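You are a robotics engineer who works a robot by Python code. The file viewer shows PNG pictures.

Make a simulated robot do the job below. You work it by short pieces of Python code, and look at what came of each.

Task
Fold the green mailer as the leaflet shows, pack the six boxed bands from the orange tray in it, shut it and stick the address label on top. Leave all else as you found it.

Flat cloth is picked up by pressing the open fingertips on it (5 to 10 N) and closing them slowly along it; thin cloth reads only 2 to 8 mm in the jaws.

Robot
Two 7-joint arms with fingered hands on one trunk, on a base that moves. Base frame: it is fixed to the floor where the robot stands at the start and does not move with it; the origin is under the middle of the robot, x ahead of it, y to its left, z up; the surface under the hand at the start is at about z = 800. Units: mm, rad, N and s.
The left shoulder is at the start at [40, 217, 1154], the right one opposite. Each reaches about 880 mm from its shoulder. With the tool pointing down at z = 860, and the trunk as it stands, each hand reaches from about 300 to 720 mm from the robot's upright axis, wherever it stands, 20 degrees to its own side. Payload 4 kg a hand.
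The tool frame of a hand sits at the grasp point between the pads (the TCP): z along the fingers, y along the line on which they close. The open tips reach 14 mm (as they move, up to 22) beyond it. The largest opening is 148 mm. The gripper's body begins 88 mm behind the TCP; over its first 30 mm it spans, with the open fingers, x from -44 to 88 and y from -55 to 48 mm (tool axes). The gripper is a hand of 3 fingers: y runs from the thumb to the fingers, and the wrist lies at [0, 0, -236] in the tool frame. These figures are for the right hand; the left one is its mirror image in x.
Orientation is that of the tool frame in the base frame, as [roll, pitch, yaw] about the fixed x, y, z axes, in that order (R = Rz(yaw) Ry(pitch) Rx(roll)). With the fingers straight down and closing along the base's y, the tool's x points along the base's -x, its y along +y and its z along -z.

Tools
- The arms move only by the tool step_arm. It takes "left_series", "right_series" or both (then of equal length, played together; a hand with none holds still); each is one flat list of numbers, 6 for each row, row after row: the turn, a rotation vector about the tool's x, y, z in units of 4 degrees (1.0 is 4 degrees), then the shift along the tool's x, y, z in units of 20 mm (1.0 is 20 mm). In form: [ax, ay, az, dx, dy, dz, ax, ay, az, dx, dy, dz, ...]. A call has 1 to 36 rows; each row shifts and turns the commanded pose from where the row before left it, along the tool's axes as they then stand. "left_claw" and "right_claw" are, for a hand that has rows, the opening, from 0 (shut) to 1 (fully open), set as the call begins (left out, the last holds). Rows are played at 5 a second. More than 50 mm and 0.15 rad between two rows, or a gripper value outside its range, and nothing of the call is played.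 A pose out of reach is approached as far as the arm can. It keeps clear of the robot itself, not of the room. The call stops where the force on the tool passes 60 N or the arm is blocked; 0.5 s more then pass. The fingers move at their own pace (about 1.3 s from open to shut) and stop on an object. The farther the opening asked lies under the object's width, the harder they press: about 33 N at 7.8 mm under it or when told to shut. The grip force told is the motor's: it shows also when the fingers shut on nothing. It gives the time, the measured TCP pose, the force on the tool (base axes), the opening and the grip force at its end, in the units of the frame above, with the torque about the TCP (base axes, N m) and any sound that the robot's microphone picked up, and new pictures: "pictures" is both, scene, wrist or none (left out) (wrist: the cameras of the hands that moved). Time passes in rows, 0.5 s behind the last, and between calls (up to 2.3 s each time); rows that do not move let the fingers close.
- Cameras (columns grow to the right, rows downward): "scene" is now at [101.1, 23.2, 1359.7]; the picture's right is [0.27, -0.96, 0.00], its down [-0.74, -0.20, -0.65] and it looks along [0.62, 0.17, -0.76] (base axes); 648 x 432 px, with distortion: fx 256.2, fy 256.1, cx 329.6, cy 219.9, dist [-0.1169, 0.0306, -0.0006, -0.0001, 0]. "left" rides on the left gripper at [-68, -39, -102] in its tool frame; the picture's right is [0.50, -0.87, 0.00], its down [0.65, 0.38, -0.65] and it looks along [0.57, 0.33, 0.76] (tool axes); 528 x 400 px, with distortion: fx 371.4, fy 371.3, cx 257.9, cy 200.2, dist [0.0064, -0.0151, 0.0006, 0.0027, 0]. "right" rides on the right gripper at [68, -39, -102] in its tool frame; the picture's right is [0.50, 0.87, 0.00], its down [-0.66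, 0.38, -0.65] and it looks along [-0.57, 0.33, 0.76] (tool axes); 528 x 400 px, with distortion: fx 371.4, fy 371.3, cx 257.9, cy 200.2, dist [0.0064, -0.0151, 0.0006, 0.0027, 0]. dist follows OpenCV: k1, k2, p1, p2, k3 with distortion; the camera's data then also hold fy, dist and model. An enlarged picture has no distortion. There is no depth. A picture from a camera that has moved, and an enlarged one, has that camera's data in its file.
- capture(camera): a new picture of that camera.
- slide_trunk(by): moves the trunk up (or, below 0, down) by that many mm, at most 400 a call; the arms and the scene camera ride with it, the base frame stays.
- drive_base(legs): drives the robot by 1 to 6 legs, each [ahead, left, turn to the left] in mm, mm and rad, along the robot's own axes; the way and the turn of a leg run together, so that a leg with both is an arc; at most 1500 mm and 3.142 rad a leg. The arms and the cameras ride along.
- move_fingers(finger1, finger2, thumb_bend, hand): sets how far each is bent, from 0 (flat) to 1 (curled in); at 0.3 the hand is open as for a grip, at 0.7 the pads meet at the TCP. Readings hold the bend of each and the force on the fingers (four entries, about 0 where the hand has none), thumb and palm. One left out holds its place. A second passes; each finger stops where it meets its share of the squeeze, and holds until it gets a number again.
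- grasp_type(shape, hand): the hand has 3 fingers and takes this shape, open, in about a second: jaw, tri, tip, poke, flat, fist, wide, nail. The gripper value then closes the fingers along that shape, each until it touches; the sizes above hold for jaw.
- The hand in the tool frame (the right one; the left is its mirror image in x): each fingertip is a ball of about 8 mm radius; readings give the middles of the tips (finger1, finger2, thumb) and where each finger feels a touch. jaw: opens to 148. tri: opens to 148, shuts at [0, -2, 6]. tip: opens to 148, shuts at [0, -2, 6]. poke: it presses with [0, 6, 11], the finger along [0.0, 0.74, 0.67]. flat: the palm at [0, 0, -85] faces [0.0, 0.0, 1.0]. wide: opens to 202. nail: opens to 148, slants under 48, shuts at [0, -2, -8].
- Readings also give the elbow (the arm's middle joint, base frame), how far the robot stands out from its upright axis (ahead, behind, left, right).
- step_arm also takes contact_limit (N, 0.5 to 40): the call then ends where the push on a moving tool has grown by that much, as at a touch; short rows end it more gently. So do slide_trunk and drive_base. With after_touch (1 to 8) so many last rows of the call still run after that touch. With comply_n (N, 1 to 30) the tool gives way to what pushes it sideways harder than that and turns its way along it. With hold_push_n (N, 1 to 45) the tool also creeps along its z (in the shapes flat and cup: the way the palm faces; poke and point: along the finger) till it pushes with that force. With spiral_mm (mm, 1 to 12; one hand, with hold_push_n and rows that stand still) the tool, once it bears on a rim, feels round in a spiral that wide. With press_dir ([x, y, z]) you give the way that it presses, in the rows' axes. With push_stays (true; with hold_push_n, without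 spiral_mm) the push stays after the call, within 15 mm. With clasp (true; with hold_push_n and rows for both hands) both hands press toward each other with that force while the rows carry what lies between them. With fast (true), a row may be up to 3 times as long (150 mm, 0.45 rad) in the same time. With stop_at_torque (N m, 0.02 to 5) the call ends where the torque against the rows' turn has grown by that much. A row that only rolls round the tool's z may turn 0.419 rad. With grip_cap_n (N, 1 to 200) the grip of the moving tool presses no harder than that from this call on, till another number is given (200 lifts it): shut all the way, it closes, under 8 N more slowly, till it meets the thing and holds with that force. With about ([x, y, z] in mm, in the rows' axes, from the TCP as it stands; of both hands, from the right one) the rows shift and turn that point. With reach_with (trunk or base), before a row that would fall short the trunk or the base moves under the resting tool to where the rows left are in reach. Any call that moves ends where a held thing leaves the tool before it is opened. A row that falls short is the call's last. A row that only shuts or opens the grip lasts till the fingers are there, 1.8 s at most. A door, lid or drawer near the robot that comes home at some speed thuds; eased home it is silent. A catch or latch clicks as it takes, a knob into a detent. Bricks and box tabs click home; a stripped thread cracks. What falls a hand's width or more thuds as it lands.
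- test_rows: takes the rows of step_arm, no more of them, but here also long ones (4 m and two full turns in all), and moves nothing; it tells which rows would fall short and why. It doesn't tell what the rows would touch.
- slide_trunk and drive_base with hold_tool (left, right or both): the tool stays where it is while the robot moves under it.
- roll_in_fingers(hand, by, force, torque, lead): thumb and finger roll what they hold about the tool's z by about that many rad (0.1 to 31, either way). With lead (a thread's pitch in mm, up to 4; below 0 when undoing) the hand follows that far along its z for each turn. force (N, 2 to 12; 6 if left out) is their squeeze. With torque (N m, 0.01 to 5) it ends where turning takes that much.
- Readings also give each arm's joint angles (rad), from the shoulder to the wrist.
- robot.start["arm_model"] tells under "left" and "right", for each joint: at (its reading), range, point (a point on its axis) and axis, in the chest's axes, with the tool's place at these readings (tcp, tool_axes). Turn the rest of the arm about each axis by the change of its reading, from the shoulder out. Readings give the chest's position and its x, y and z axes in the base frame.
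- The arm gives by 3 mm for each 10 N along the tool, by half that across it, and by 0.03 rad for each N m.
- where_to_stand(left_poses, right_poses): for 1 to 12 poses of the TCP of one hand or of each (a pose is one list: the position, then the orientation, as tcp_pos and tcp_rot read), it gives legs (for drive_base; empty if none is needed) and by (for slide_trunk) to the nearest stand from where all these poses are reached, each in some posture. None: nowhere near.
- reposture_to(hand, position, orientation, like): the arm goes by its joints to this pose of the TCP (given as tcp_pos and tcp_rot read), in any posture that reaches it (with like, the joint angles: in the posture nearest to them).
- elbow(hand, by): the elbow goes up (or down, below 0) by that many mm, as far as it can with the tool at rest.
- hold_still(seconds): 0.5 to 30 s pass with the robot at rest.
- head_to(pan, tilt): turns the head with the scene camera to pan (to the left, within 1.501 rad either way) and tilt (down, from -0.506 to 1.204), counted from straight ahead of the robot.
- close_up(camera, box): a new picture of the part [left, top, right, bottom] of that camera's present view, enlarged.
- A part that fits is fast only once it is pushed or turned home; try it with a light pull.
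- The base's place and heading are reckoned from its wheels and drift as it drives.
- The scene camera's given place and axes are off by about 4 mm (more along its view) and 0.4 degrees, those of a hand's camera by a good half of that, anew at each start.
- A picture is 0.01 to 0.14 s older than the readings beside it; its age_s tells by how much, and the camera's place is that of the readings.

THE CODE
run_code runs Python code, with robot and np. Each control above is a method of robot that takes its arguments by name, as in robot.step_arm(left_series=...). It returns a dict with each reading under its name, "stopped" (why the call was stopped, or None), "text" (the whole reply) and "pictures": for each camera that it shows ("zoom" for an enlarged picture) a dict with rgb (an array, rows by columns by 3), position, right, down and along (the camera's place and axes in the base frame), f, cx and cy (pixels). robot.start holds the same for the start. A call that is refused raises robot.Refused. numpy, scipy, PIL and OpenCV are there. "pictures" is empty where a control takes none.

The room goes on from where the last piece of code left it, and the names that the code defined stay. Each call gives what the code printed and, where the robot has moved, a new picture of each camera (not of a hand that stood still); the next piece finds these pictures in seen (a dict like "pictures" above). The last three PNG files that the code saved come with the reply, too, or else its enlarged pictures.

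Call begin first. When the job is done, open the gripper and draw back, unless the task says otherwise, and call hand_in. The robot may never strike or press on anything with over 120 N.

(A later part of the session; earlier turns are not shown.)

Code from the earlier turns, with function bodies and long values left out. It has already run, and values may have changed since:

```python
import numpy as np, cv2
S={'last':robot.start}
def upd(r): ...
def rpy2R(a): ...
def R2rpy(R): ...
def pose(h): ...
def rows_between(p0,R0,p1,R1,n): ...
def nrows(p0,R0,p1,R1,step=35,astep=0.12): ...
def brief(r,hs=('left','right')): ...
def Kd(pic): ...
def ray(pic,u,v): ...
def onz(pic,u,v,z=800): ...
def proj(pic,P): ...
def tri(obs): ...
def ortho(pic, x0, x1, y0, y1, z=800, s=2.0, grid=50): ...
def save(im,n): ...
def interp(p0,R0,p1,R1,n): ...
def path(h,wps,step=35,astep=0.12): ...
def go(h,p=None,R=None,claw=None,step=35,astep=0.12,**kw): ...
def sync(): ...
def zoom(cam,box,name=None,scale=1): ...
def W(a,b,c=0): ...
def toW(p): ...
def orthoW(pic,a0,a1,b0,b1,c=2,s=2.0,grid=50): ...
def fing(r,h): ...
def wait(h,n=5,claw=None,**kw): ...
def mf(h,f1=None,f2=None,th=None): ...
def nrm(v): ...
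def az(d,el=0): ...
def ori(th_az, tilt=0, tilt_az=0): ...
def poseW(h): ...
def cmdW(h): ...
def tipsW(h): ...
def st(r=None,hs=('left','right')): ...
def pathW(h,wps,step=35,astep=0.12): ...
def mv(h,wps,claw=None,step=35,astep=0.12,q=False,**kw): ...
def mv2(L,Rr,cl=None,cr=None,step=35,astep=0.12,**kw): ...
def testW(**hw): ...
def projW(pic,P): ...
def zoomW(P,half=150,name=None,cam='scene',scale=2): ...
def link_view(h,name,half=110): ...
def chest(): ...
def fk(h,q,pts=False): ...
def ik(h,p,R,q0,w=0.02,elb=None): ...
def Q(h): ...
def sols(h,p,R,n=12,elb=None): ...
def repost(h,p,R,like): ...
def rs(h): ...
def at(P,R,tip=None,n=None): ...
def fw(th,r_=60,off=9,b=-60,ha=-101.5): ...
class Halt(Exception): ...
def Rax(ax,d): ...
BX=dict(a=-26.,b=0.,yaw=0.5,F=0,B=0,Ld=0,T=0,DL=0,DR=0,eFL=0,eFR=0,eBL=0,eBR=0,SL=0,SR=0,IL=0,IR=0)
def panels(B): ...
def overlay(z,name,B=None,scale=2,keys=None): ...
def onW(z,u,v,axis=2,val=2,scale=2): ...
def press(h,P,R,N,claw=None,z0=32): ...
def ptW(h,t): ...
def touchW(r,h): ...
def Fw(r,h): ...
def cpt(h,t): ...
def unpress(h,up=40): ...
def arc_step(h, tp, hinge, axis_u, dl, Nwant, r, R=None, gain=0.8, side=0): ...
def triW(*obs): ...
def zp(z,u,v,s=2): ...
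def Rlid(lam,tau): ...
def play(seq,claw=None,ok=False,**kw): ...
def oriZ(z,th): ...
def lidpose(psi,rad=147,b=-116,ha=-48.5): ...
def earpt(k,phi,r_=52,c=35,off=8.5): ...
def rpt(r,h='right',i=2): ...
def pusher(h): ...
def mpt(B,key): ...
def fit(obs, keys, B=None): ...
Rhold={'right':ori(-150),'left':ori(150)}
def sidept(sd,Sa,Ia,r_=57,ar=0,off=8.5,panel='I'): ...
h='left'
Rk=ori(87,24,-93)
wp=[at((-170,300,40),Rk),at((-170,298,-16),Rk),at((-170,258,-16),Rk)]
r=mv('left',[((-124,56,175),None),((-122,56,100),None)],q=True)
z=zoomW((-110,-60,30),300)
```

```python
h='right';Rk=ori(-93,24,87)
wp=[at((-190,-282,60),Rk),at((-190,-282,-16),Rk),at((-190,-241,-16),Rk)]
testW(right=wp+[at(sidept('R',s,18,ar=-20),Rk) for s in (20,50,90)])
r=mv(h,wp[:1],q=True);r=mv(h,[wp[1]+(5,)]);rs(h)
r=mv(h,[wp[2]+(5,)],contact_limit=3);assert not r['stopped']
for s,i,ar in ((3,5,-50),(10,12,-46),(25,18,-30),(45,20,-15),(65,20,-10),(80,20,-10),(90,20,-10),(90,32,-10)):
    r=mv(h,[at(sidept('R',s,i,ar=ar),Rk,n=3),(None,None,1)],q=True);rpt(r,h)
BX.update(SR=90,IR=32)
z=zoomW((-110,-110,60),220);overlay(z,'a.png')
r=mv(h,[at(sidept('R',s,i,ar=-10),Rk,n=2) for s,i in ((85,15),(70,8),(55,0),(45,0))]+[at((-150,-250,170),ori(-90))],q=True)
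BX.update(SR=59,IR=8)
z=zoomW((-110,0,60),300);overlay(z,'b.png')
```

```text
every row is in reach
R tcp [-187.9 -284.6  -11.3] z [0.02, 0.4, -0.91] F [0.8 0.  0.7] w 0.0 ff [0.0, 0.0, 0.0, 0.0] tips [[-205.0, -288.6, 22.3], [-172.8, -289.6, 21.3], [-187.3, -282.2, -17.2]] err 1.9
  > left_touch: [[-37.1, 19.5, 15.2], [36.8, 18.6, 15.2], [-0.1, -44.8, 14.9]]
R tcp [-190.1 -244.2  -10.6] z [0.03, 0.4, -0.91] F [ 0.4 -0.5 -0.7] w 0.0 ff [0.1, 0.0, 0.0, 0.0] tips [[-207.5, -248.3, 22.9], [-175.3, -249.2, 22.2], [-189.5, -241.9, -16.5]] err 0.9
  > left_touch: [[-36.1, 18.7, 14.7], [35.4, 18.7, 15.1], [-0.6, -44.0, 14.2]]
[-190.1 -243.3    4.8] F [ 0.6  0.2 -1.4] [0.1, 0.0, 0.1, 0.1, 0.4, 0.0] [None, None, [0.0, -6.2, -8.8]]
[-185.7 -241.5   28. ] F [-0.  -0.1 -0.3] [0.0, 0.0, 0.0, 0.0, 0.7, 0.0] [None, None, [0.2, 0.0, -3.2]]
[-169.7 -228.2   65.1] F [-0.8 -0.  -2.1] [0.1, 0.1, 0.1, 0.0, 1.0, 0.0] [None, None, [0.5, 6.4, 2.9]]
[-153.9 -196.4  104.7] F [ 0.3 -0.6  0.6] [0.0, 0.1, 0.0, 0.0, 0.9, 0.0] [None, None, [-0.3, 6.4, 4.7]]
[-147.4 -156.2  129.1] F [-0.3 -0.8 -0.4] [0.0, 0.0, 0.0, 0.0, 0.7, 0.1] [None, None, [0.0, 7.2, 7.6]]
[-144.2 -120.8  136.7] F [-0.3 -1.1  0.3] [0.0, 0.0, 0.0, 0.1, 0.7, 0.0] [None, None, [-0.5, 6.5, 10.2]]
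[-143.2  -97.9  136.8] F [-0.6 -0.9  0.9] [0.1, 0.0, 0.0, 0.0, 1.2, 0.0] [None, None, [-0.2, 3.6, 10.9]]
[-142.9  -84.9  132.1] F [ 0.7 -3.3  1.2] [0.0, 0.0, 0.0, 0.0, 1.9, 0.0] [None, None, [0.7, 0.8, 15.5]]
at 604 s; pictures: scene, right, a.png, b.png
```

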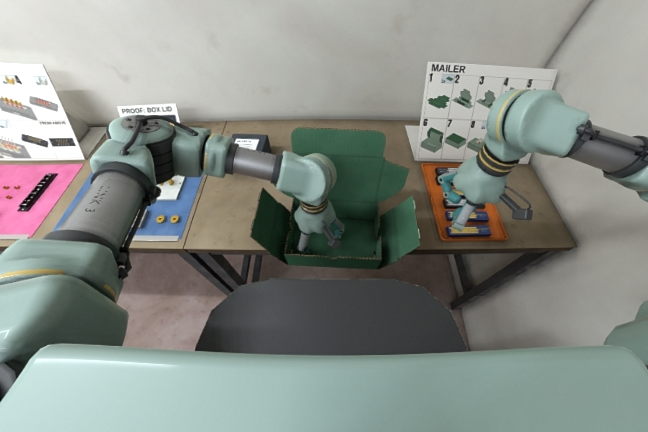

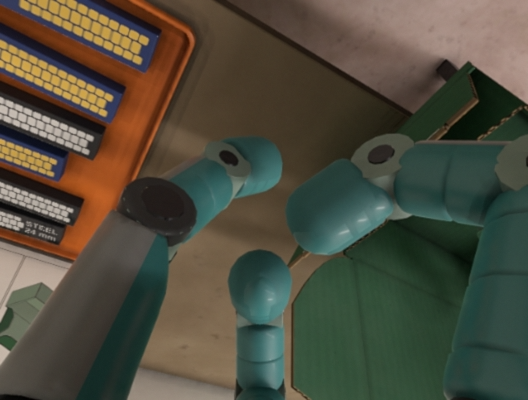

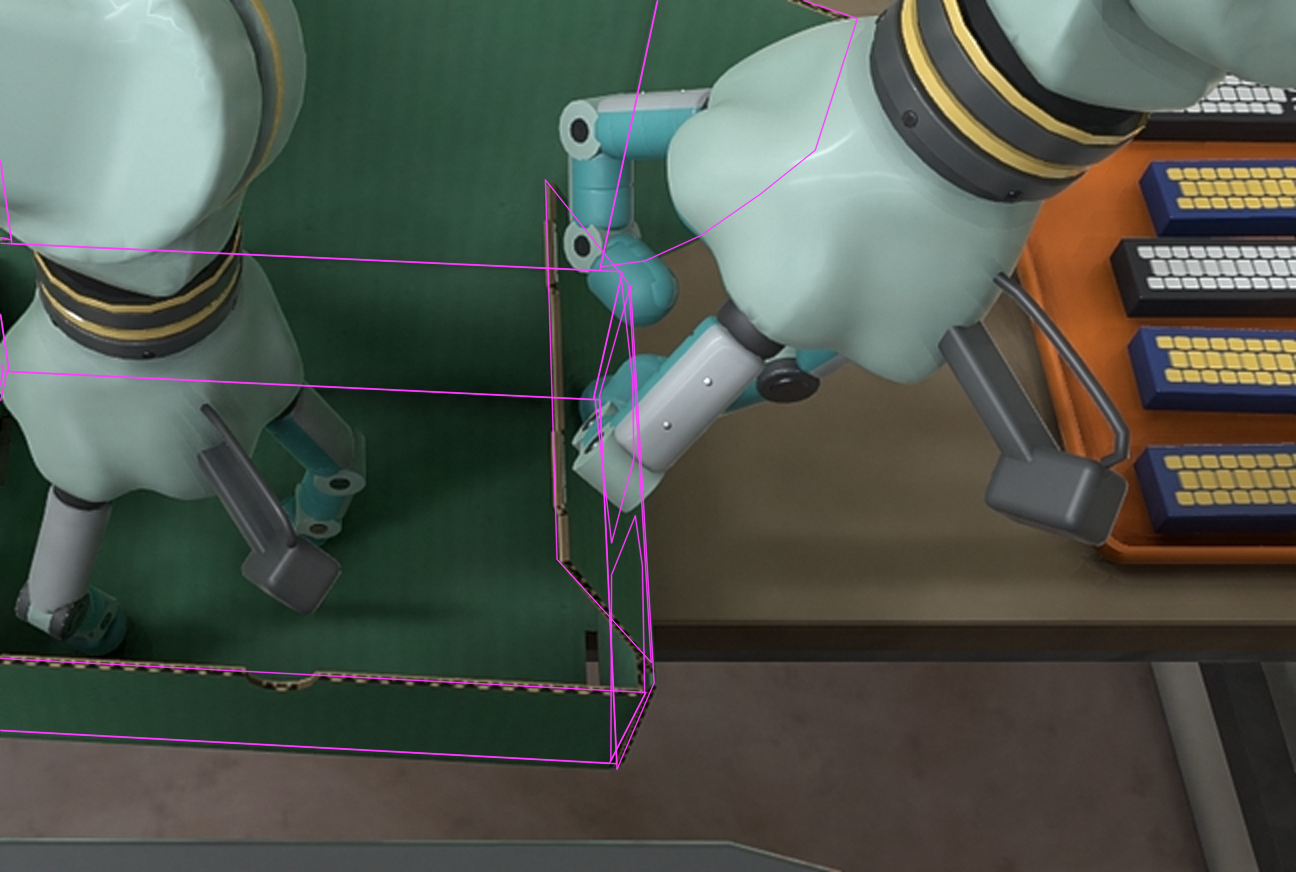

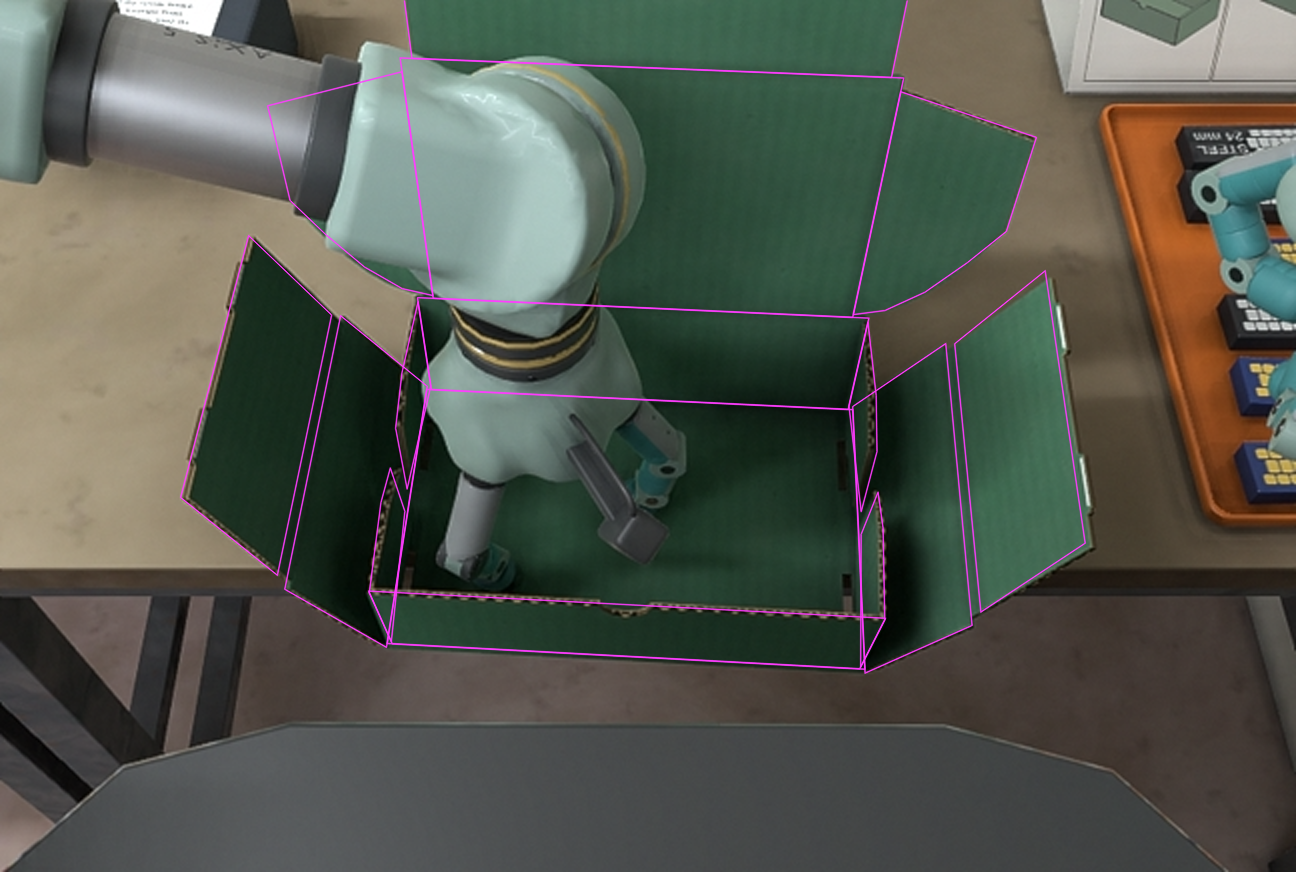

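```python
def rollpose(sd,Sa,Ia,r_,ct=None,claw=0.62,tilt=10,squeeze=0):
    sg=1 if sd=='L' else -1
    Pf=sidept(sd,Sa,Ia,r_,0,9.0);out=az(90*sg+BX['yaw'])
    if ct is not None:
        Pt=sidept(sd,Sa,Ia,ct,0,9.0,'S');d=Pt-Pf
        sep=np.linalg.norm(d);tilt=np.degrees(np.arctan2(-d[2],d@out));claw=((sep-squeeze)/1.5-8)/74
    R=ori(90*sg+BX['yaw'],tilt,-90*sg+BX['yaw']);rr=8+74*claw
    return at(Pf,R,(0,rr/2,6)),float(claw),tilt
for Ia,r_,ct in ((95,55,64),(108,53,58),(120,50,52),(135,47,46),(150,44,40),(165,42,35),(180,40,33)):
    w,c,t=rollpose('R',90,Ia,r_,ct);print(Ia,w[0],round(c,2),round(t))
r=upd(robot.grasp_type(shape='jaw',hand='right'));r=upd(robot.hold_still(seconds=0.5));rs('right')
w,c,t=rollpose('R',48,0,57)
r=mv('right',[(w[0]+[0,-10,30],w[1]),w],claw=0.62);rs('right')
def rp2(r,h):
    T=tipsW(h);print('f',T[0],T[1],'th',T[2],'F',Fw(r,h),'w',r[h+'_grip_width'],np.array(r[h+'_finger forces'])[[0,1,4]],[l for l in r['text'].split('\n') if 'click' in l or 'sound' in l])
for s,i in ((62,12),(78,18),(90,22),(90,40),(90,58),(90,76)):
    r=mv('right',[rollpose('R',s,i,57)[0]+(3,),(None,None,1)],q=True);rp2(r,'right')
BX.update(SR=90,IR=76)
z=zoomW((-120,-80,60),200);overlay(z,'a.png')
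```

```text
95 [-130.5  -73.6   82.3] 0.53 13
108 [-130.6  -74.3   72.1] 0.51 8
120 [-130.7  -77.4   63.5] 0.46 5
135 [-131.   -82.2   54.6] 0.38 2
150 [-131.3  -88.4   47.5] 0.3 0
165 [-131.7  -95.    42.2] 0.21 -1
180 [-132.1 -101.8   39.8] 0.11 -2
R tcp [-139.4 -233.2   97.7] z [0.01, 0.18, -0.98] F [-0.4  0.7 -0.7] w 99.9 ff [0.1, 0.0, 0.0, 0.0] tips [[-185.8, -201.7, 96.8], [-91.2, -207.7, 96.4], [-142.1, -288.6, 82.0]] err 0.9
  > left_touch: [[-37.4, 19.5, 14.0], [37.6, 19.1, 14.4], [-1.0, -43.1, 15.4]]
f [-183.9 -167.8  122.7] [ -91.2 -172.6  123.1] th [-142.  -249.7  109.2] F [-0.7 -1.  -0.2] w 91.7 [0.2 0.1 0. ] []
f [-181.5 -125.3  133.9] [ -88.8 -130.1  134.3] th [-139.6 -207.1  120.4] F [ 0.6 -0.6  0. ] w 91.7 [0.2 0.  0. ] []
f [-179.2  -93.9  133.3] [-87.  -98.6 134.5] th [-136.8 -175.4  120.4] F [-0.5 -1.2  0.4] w 91.7 [1.2 0.1 0. ] []
f [-176.9  -75.6  128.7] [-85.7 -80.9 129.4] th [-135.4 -157.7  115.3] F [-0.4 -3.3  0.6] w 91.7 [2.1 0.  0. ] []
f [-176.5  -59.6  117.4] [-84.5 -66.7 117.1] th [-134.6 -143.3  103. ] F [-0.2 -1.8  1.5] w 91.8 [1.9 0.  0. ] []
f [-177.   -48.6  102.3] [-84.6 -55.2 101.6] th [-135.4 -132.5   87.9] F [ 0.6 -0.7  1.1] w 92.3 [1.  0.7 0.1] []
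at 617 s; pictures: scene, right, a.png
```

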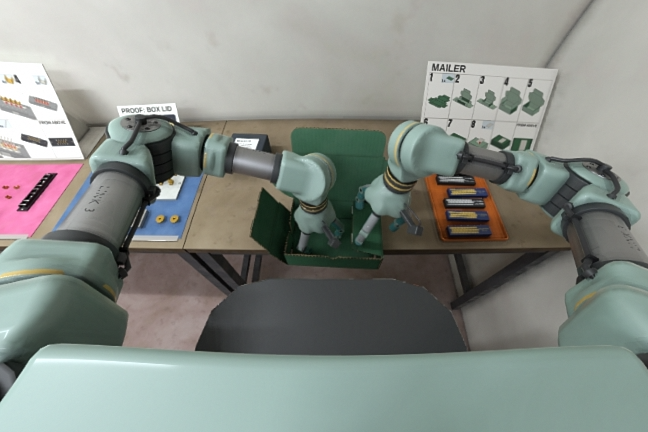

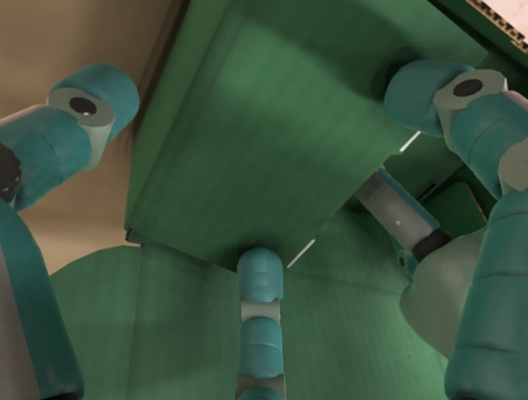

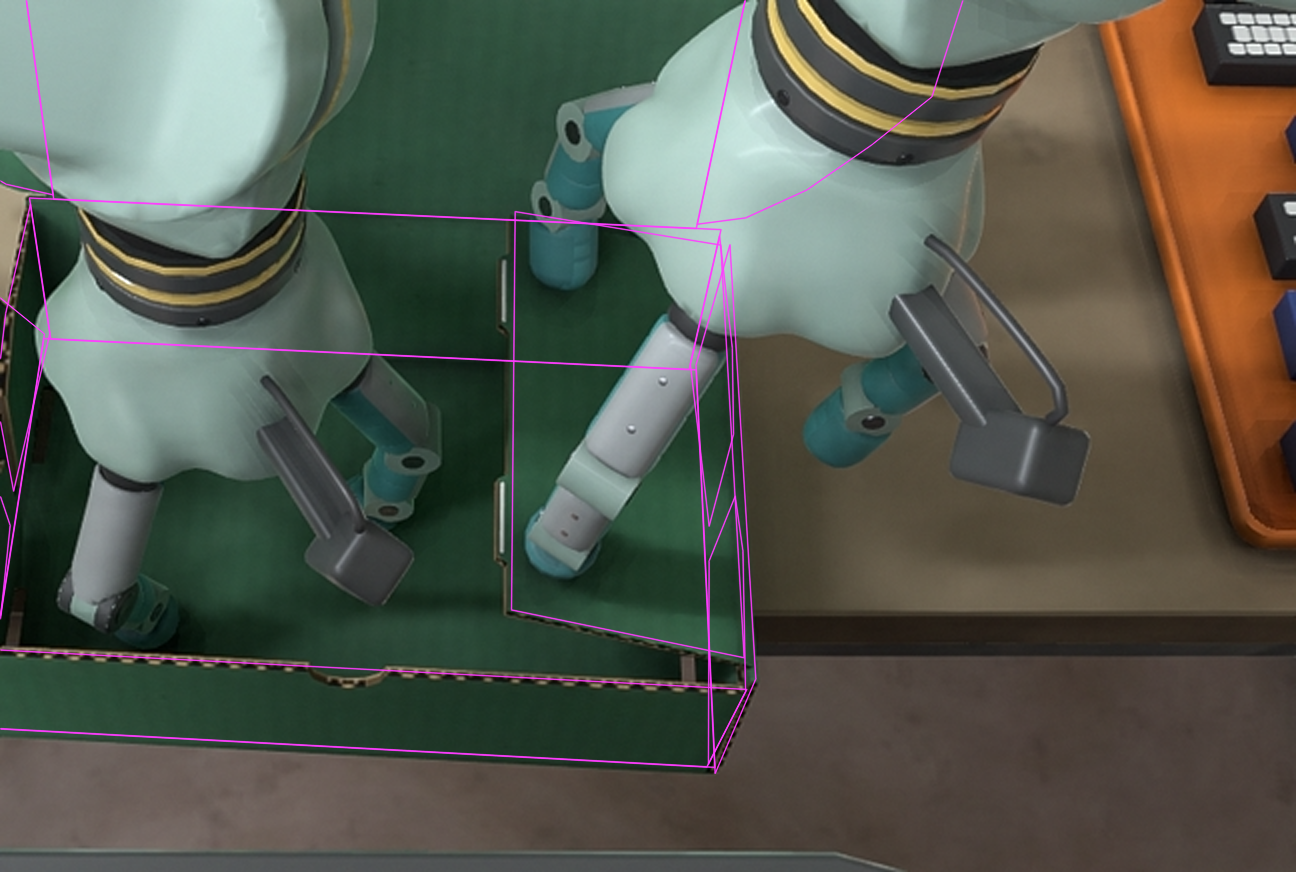

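```python
r=mv('right',[rollpose('R',90,90,56,tilt=13)[0]+(3,),(None,None,1)],q=True);rp2(r,'right')
for Ia,r_,ct in ((97,55,63),(108,53,58),(120,50,52),(133,47,46)):
    w,c,t=rollpose('R',90,Ia,r_,ct)
    r=mv('right',[w+(2,),(None,None,2)],claw=c,q=True);rp2(r,'right')
BX.update(SR=90,IR=133)
z=zoomW((-120,-80,50),170);overlay(z,'a.png')
```

```text
f [-175.8  -46.9   87.2] [-83.4 -51.7  87. ] th [-134.  -128.2   69.3] F [-0.7  0.8  2.5] w 92.3 [0.9 1.2 0. ] []
f [-170.4  -48.5   80. ] [-87.1 -51.8  79.9] th [-133.1 -119.3   64.3] F [ 0.  -0.3  1.7] w 79.6 [0.8 1.3 0. ] []
f [-171.1  -48.1   70.1] [-87.3 -52.   70.5] th [-133.6 -118.    60.2] F [-0.5  0.1  1.7] w 77.4 [1.2 0.7 0. ] []
f [-154.6  -63.1   61.3] [-104.5  -64.7   61.1] th [-133.2 -114.3   54.5] F [-0.1 -5.   2.9] w 52.3 [1.2 0.9 5.2] []
f [-163.8  -59.6   49.8] [-97.8 -63.5  49.8] th [-134.4 -116.8   46. ] F [0.  0.7 1.7] w 59.8 [0.5 1.8 0. ] []
at 624 s; pictures: scene, right, a.png
```

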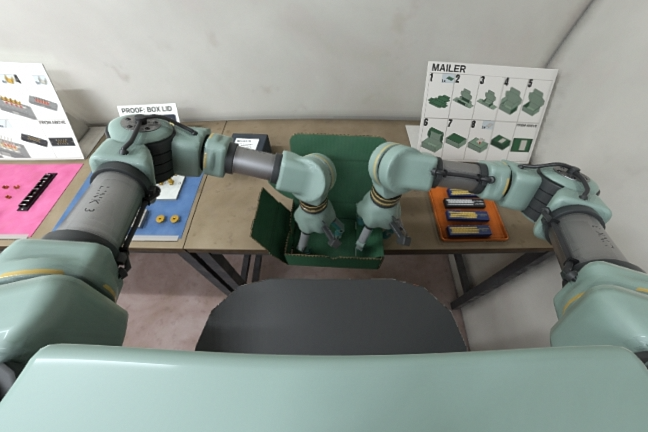

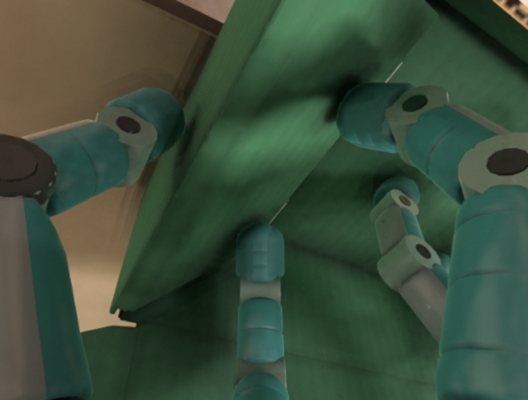

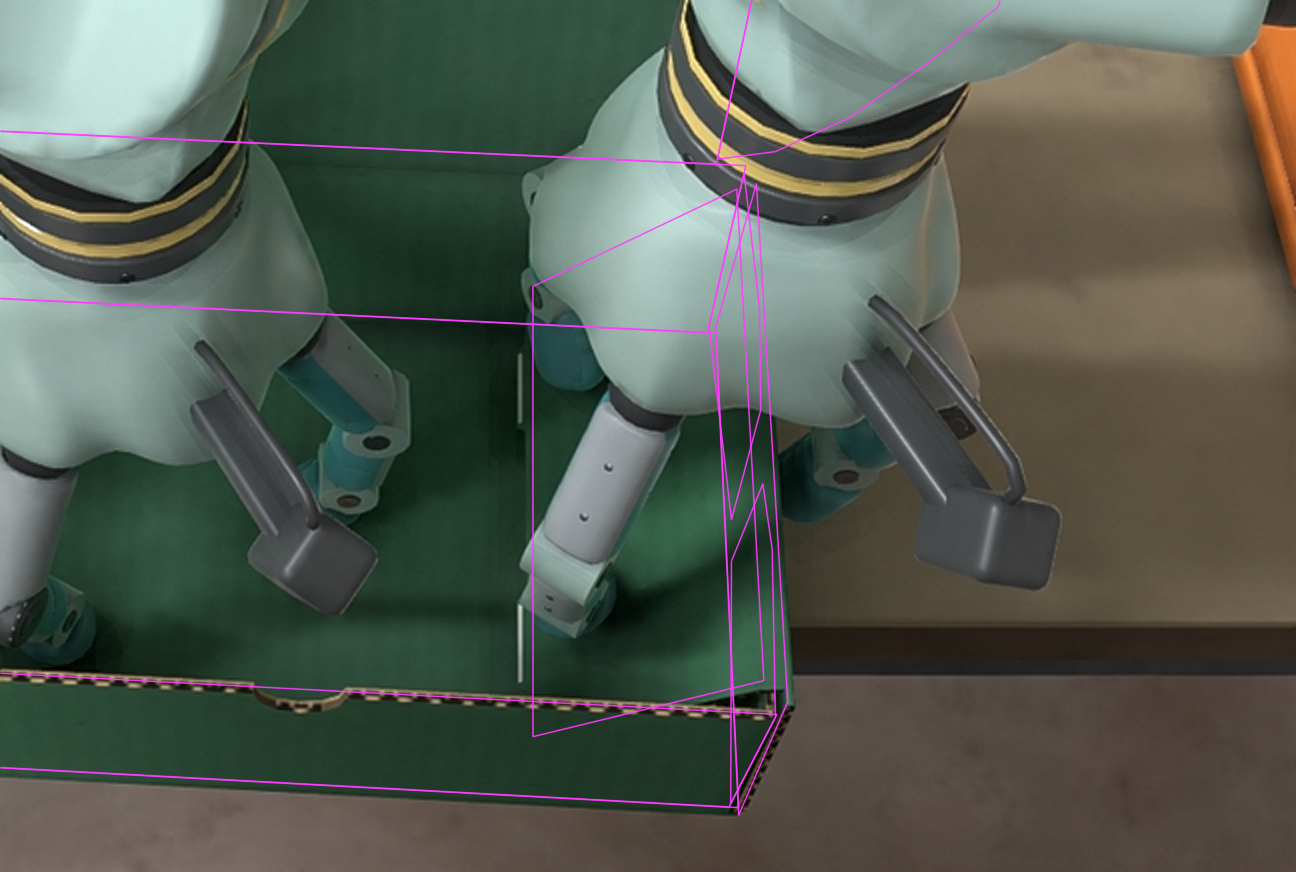

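```python
for Ia,r_,ct in ((145,45,42),(156,43,38),(166,42,35)):
    w,c,t=rollpose('R',90,Ia,r_,ct)
    r=mv('right',[w+(2,),(None,None,2)],claw=c,q=True,grip_cap_n=14);rp2(r,'right')
print(r['text'][-400:])
BX.update(SR=90,IR=166)
z=zoomW((-120,-80,40),150);overlay(z,'a.png')
z2=zoomW((-128,-95,10),80,cam='left',name='b.png')
```

```text
f [-150.7  -74.    46.2] [-112.6  -75.    45.3] th [-133.5 -115.3   44.7] F [-0.1 -2.4  2.1] w 41.7 [0.8 0.9 3. ] []
f [-151.3  -76.1   40.1] [-112.1  -79.    39.1] th [-133.9 -117.5   40.2] F [-0.3 -1.1  3.8] w 36.7 [0.6 0.9 0.5] []
f [-143.5  -80.1   37.8] [-117.9  -81.5   38.2] th [-132.8 -115.9   37.4] F [-0.1  3.8  6.1] w 30.4 [2.9 3.  1.8] []
1.904, 0.546]
right_elbow: [382.7, -335.8, 1097.2]
right joints allow a turn about the tool's z of: [2.443, -3.665]
trunk travel left (down, up): [-390.0, 116.0]
robot x, y, heading: [-37.5, -37.7, 0.21]
stands out: [492.0, 276.0, 362.0, 439.0]
chest position: [-32.0, -36.7, 1217.2]
chest axes: [[0.978, 0.2085, -0.0029], [-0.2085, 0.978, 0.0001], [0.0029, 0.0005, 1.0]]
head pan, tilt: [0.0, 1.002]
at 629 s; pictures: scene, right, a.png, b.png
```

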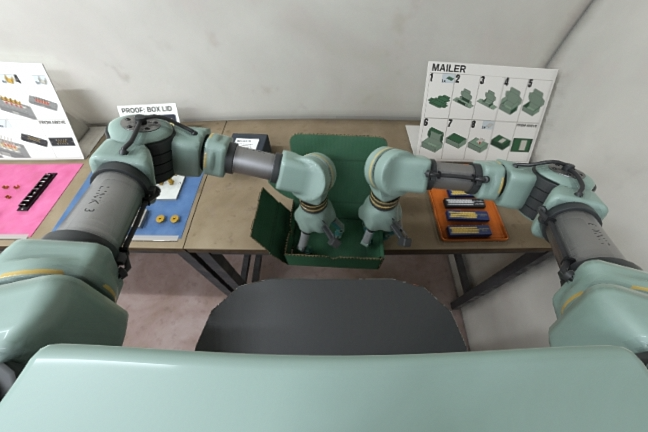

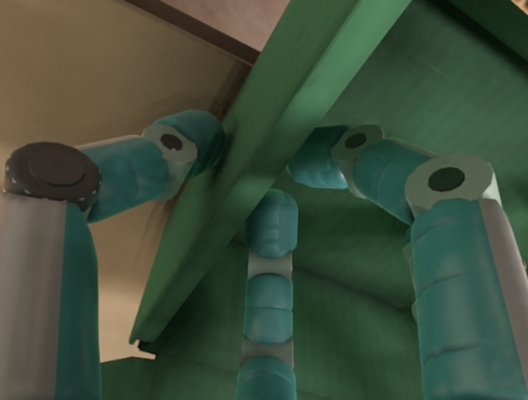

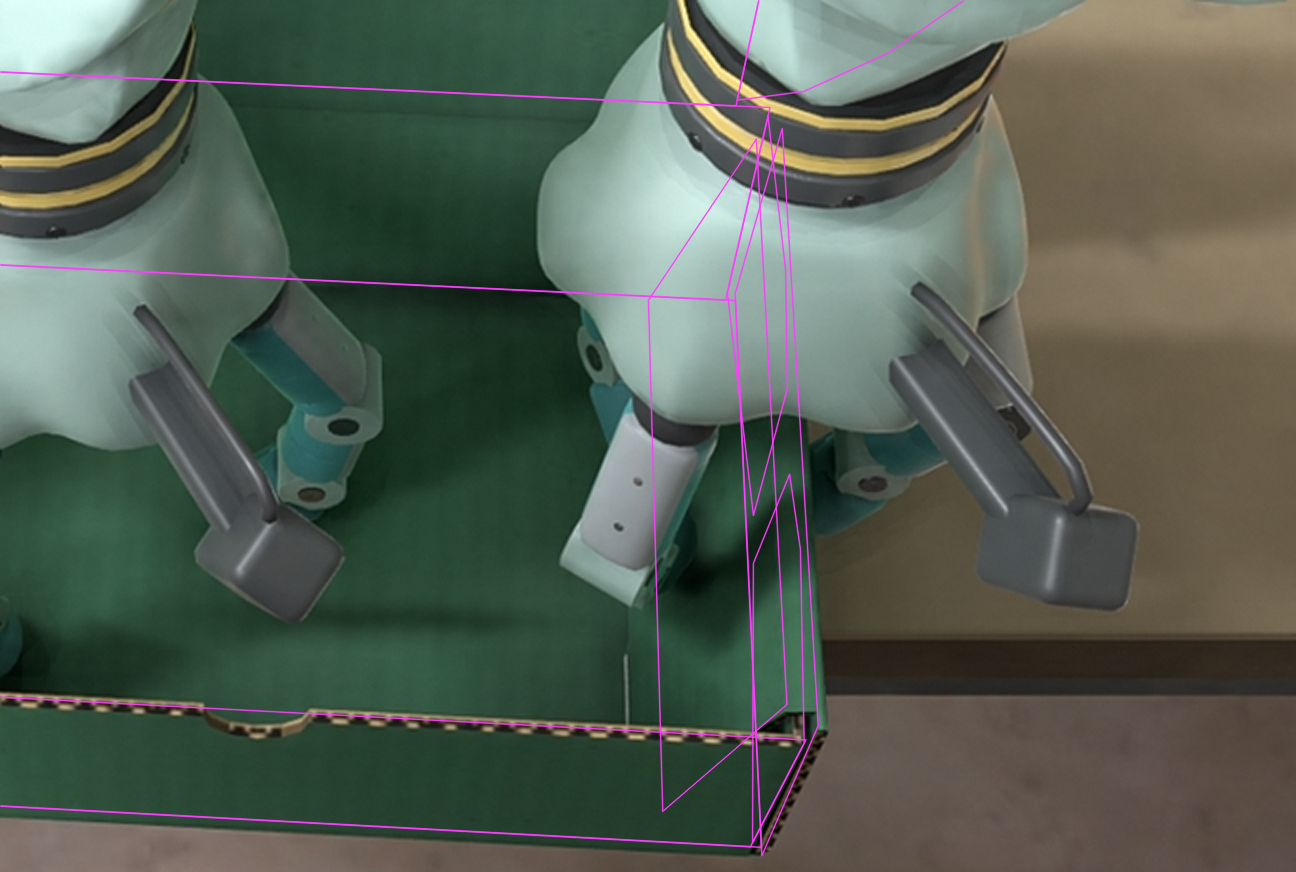

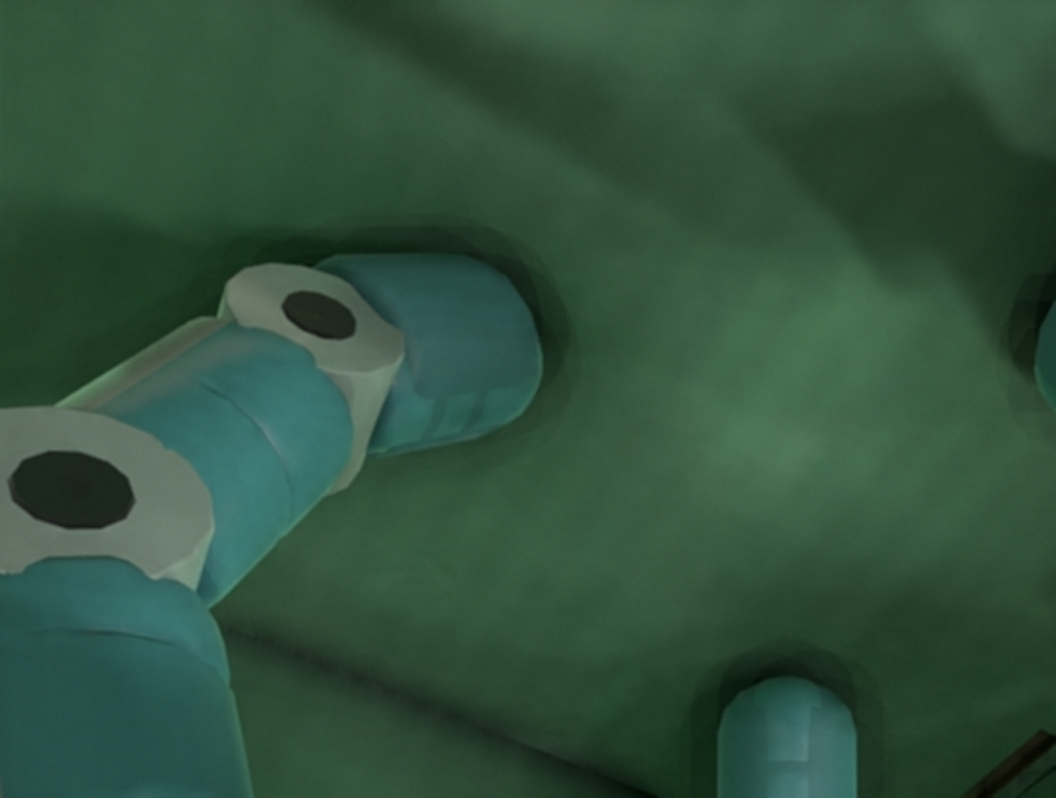

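```python
def extra(r):
    keys=('t:','left_','right_','trunk','robot x','stands','chest','head','left joints','right joints')
    for l in r['text'].split('\n'):
        if not l.startswith(keys): print('  >>',l)
for Ia,r_,ct,sq in ((172,40,35,0),(178,40,34,1),(180,40,34,4)):
    w,c,t=rollpose('R',90,Ia,r_,ct,squeeze=sq)
    r=mv('right',[(w[0]+[0,1,0.5],w[1],2),(None,None,3)],claw=c,q=True,grip_cap_n=25);rp2(r,'right');extra(r)
BX.update(SR=90,IR=180)
z=zoomW((-120,-80,40),150);overlay(z,'a.png')
```

```text
f [-137.6  -83.1   40.3] [-125.6  -83.    41.6] th [-133.4 -116.    36.7] F [1.  6.  2.6] w 25.0 [9.8 9.1 6.4] []
f [-137.3  -83.8   40.3] [-126.3  -84.1   41.5] th [-132.6 -113.9   39.4] F [1.3 7.9 5.2] w 23.1 [21.8 21.9 21. ] []
f [-137.1  -83.7   41. ] [-126.1  -84.    41.3] th [-132.4 -113.8   39.8] F [-0.4  6.8  8. ] w 22.9 [23.  23.2 21.6] []
at 633 s; pictures: scene, right, a.png
```

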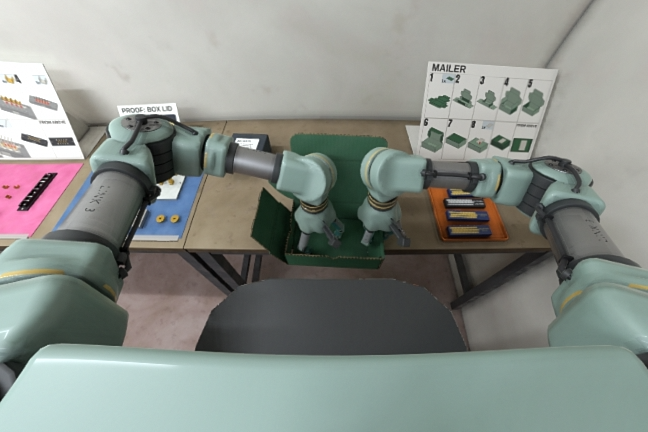

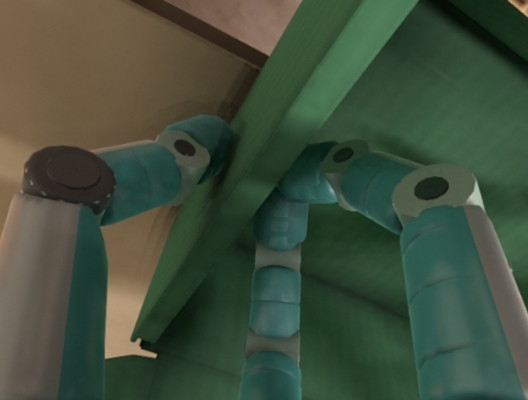

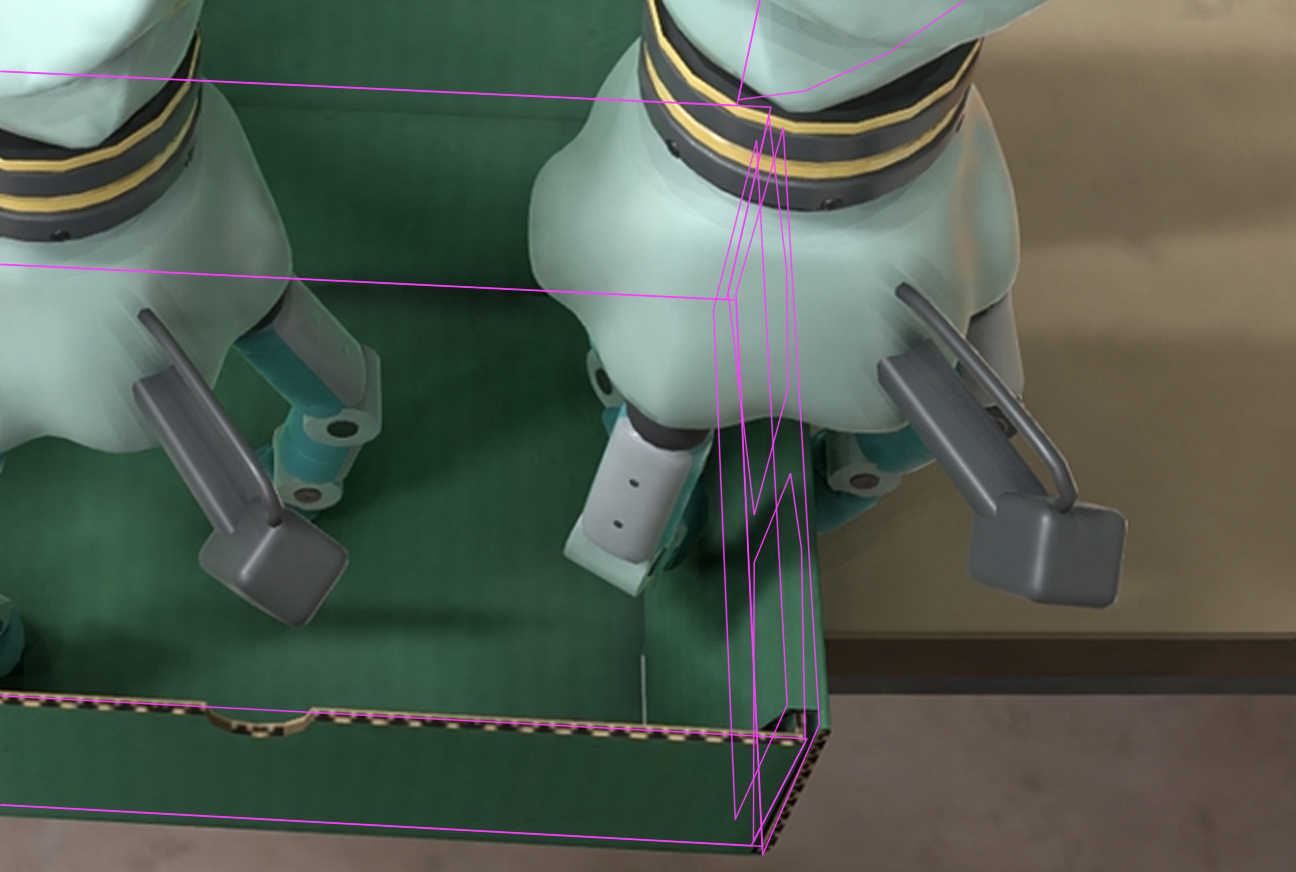

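```python
r=wait('right',3,0.17,grip_cap_n=10);rp2(r,'right')
z=zoomW((-190,-100,45),65,name='a.png')
z2=zoom('right',[100,280,230,380],'b.png',2)
z3=zoom('right',[200,0,460,200],'c.png',2)
```

```text
f [-148.7  -85.8   36.1] [-111.8  -87.2   36.4] th [-132.4 -118.2   37.8] F [-0.6  0.1  0.2] w 25.4 [0.1 0.  0.2] []
at 635 s; pictures: scene, a.png, b.png, c.png
```

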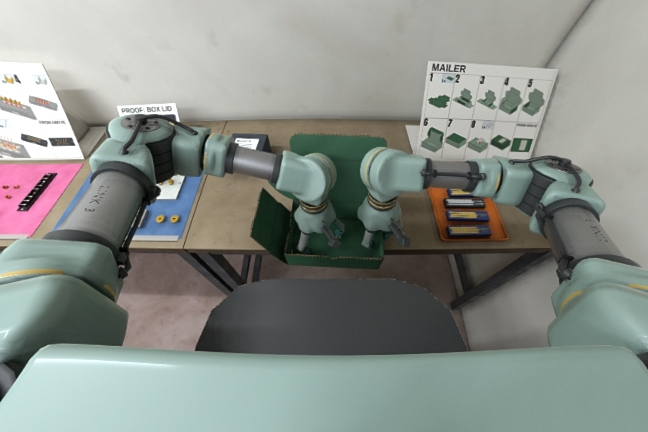

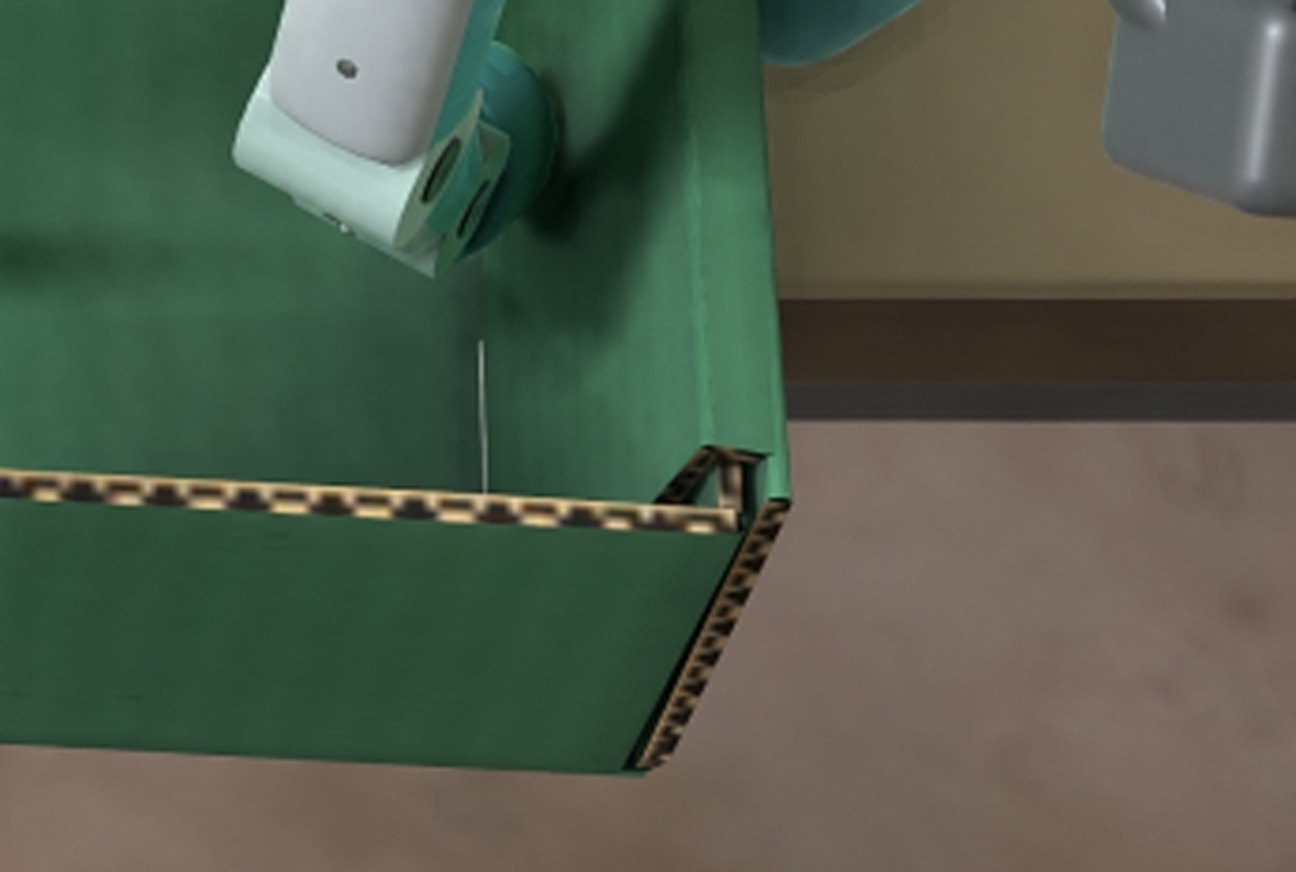

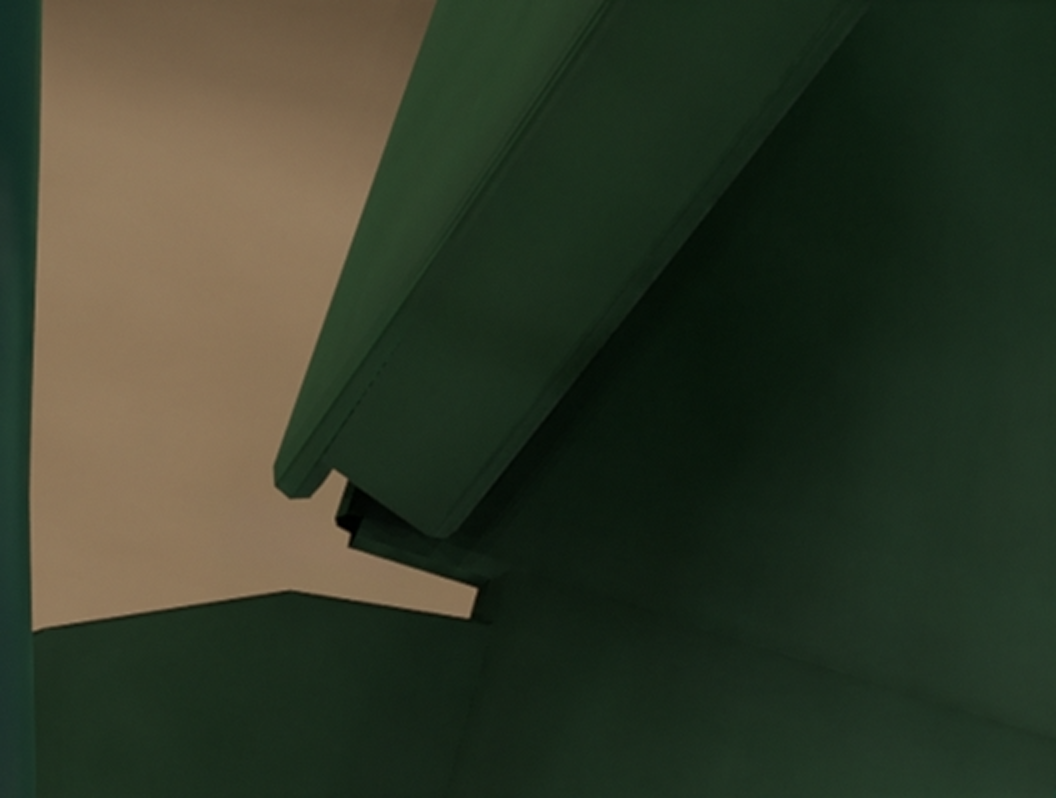

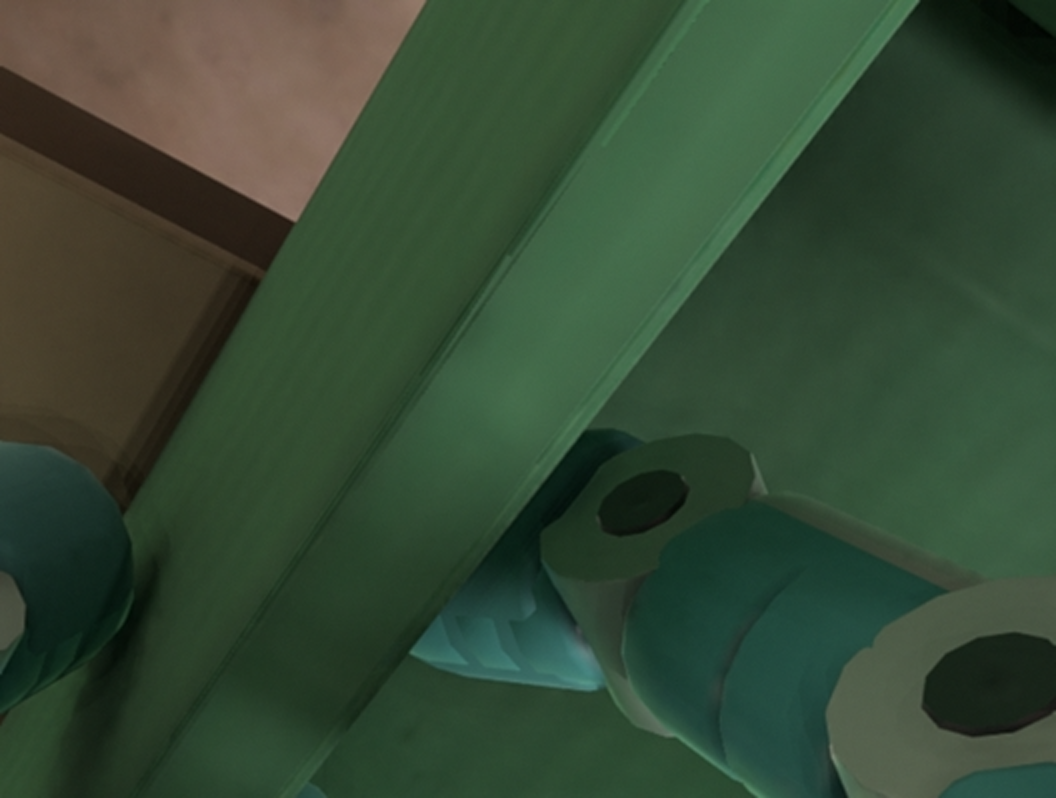

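```python
Rr=ori(-93.2,-3,86.8)
r=wait('right',3,0.33,grip_cap_n=200);rp2(r,'right');rs('right')
r=mv('right',[((-131.5,-90,20.5),Rr,5),(None,None,1)],contact_limit=4,q=True);rp2(r,'right')
r=mv('right',[((-131.7,-94,20.5),Rr,2),(None,None,3)],claw=0.2,q=True);rp2(r,'right');extra(r)
r=mv('right',[((-131.9,-97,21),Rr,2),(None,None,3)],claw=0.12,q=True);rp2(r,'right');extra(r)
r=mv('right',[((-132,-100,22),Rr,2),(None,None,4)],claw=0.0,q=True);rp2(r,'right');extra(r)
z=zoomW((-160,-90,35),100);overlay(z,'a.png')
```

```text
f [-158.4  -79.1   35.9] [-102.   -82.3   35.6] th [-132.5 -129.6   38.2] F [-0.1 -0.  -0.1] w 48.6 [0.  0.1 0. ] []
R tcp [-133.   -94.4   21.1] z [-0.01, -0.08, -1.0] F [-0.8  0.8  0.7] w 49.5 ff [0.3, 0.4, 0.0, 0.0] tips [[-160.3, -77.0, 14.3], [-103.9, -80.3, 13.7], [-134.4, -127.5, 17.1]] err 0.0
STOPPED stopped in row 6 (right hand): the force on the tool changed by as much as was asked; the commanded pose now lies on the row's line, as far along as the tool got
  > left_touch: [[-38.1, 18.1, 15.4], [38.2, 19.8, 14.6], [0.1, -44.5, 13.5]]
  > right_touch: [[25.1, 19.9, 15.3], [-25.2, 20.2, 14.4], -]
f [-160.3  -77.    14.3] [-103.9  -80.3   13.7] th [-134.4 -127.5   17.1] F [-0.8  0.8  0.7] w 49.5 [0.3 0.4 0. ] []
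f [-150.5  -81.9   12.5] [-111.7  -82.7   12.6] th [-133.  -117.8   14. ] F [-0.3 -0.6  0.2] w 30.1 [0.3 0.2 0.1] []
f [-135.4  -92.6   18.4] [-126.1  -92.6   18. ] th [-131.4 -113.5   14.9] F [ 0.5 -2.6  0.1] w 20.2 [ 0.   0.  13.9] []
f [-136.5  -93.2   18.8] [-126.4  -93.4   19. ] th [-132.  -113.1   16.6] F [1.1 0.9 0.2] w 19.1 [ 0.   0.  26.5] []
at 644 s; pictures: scene, right, a.png
```

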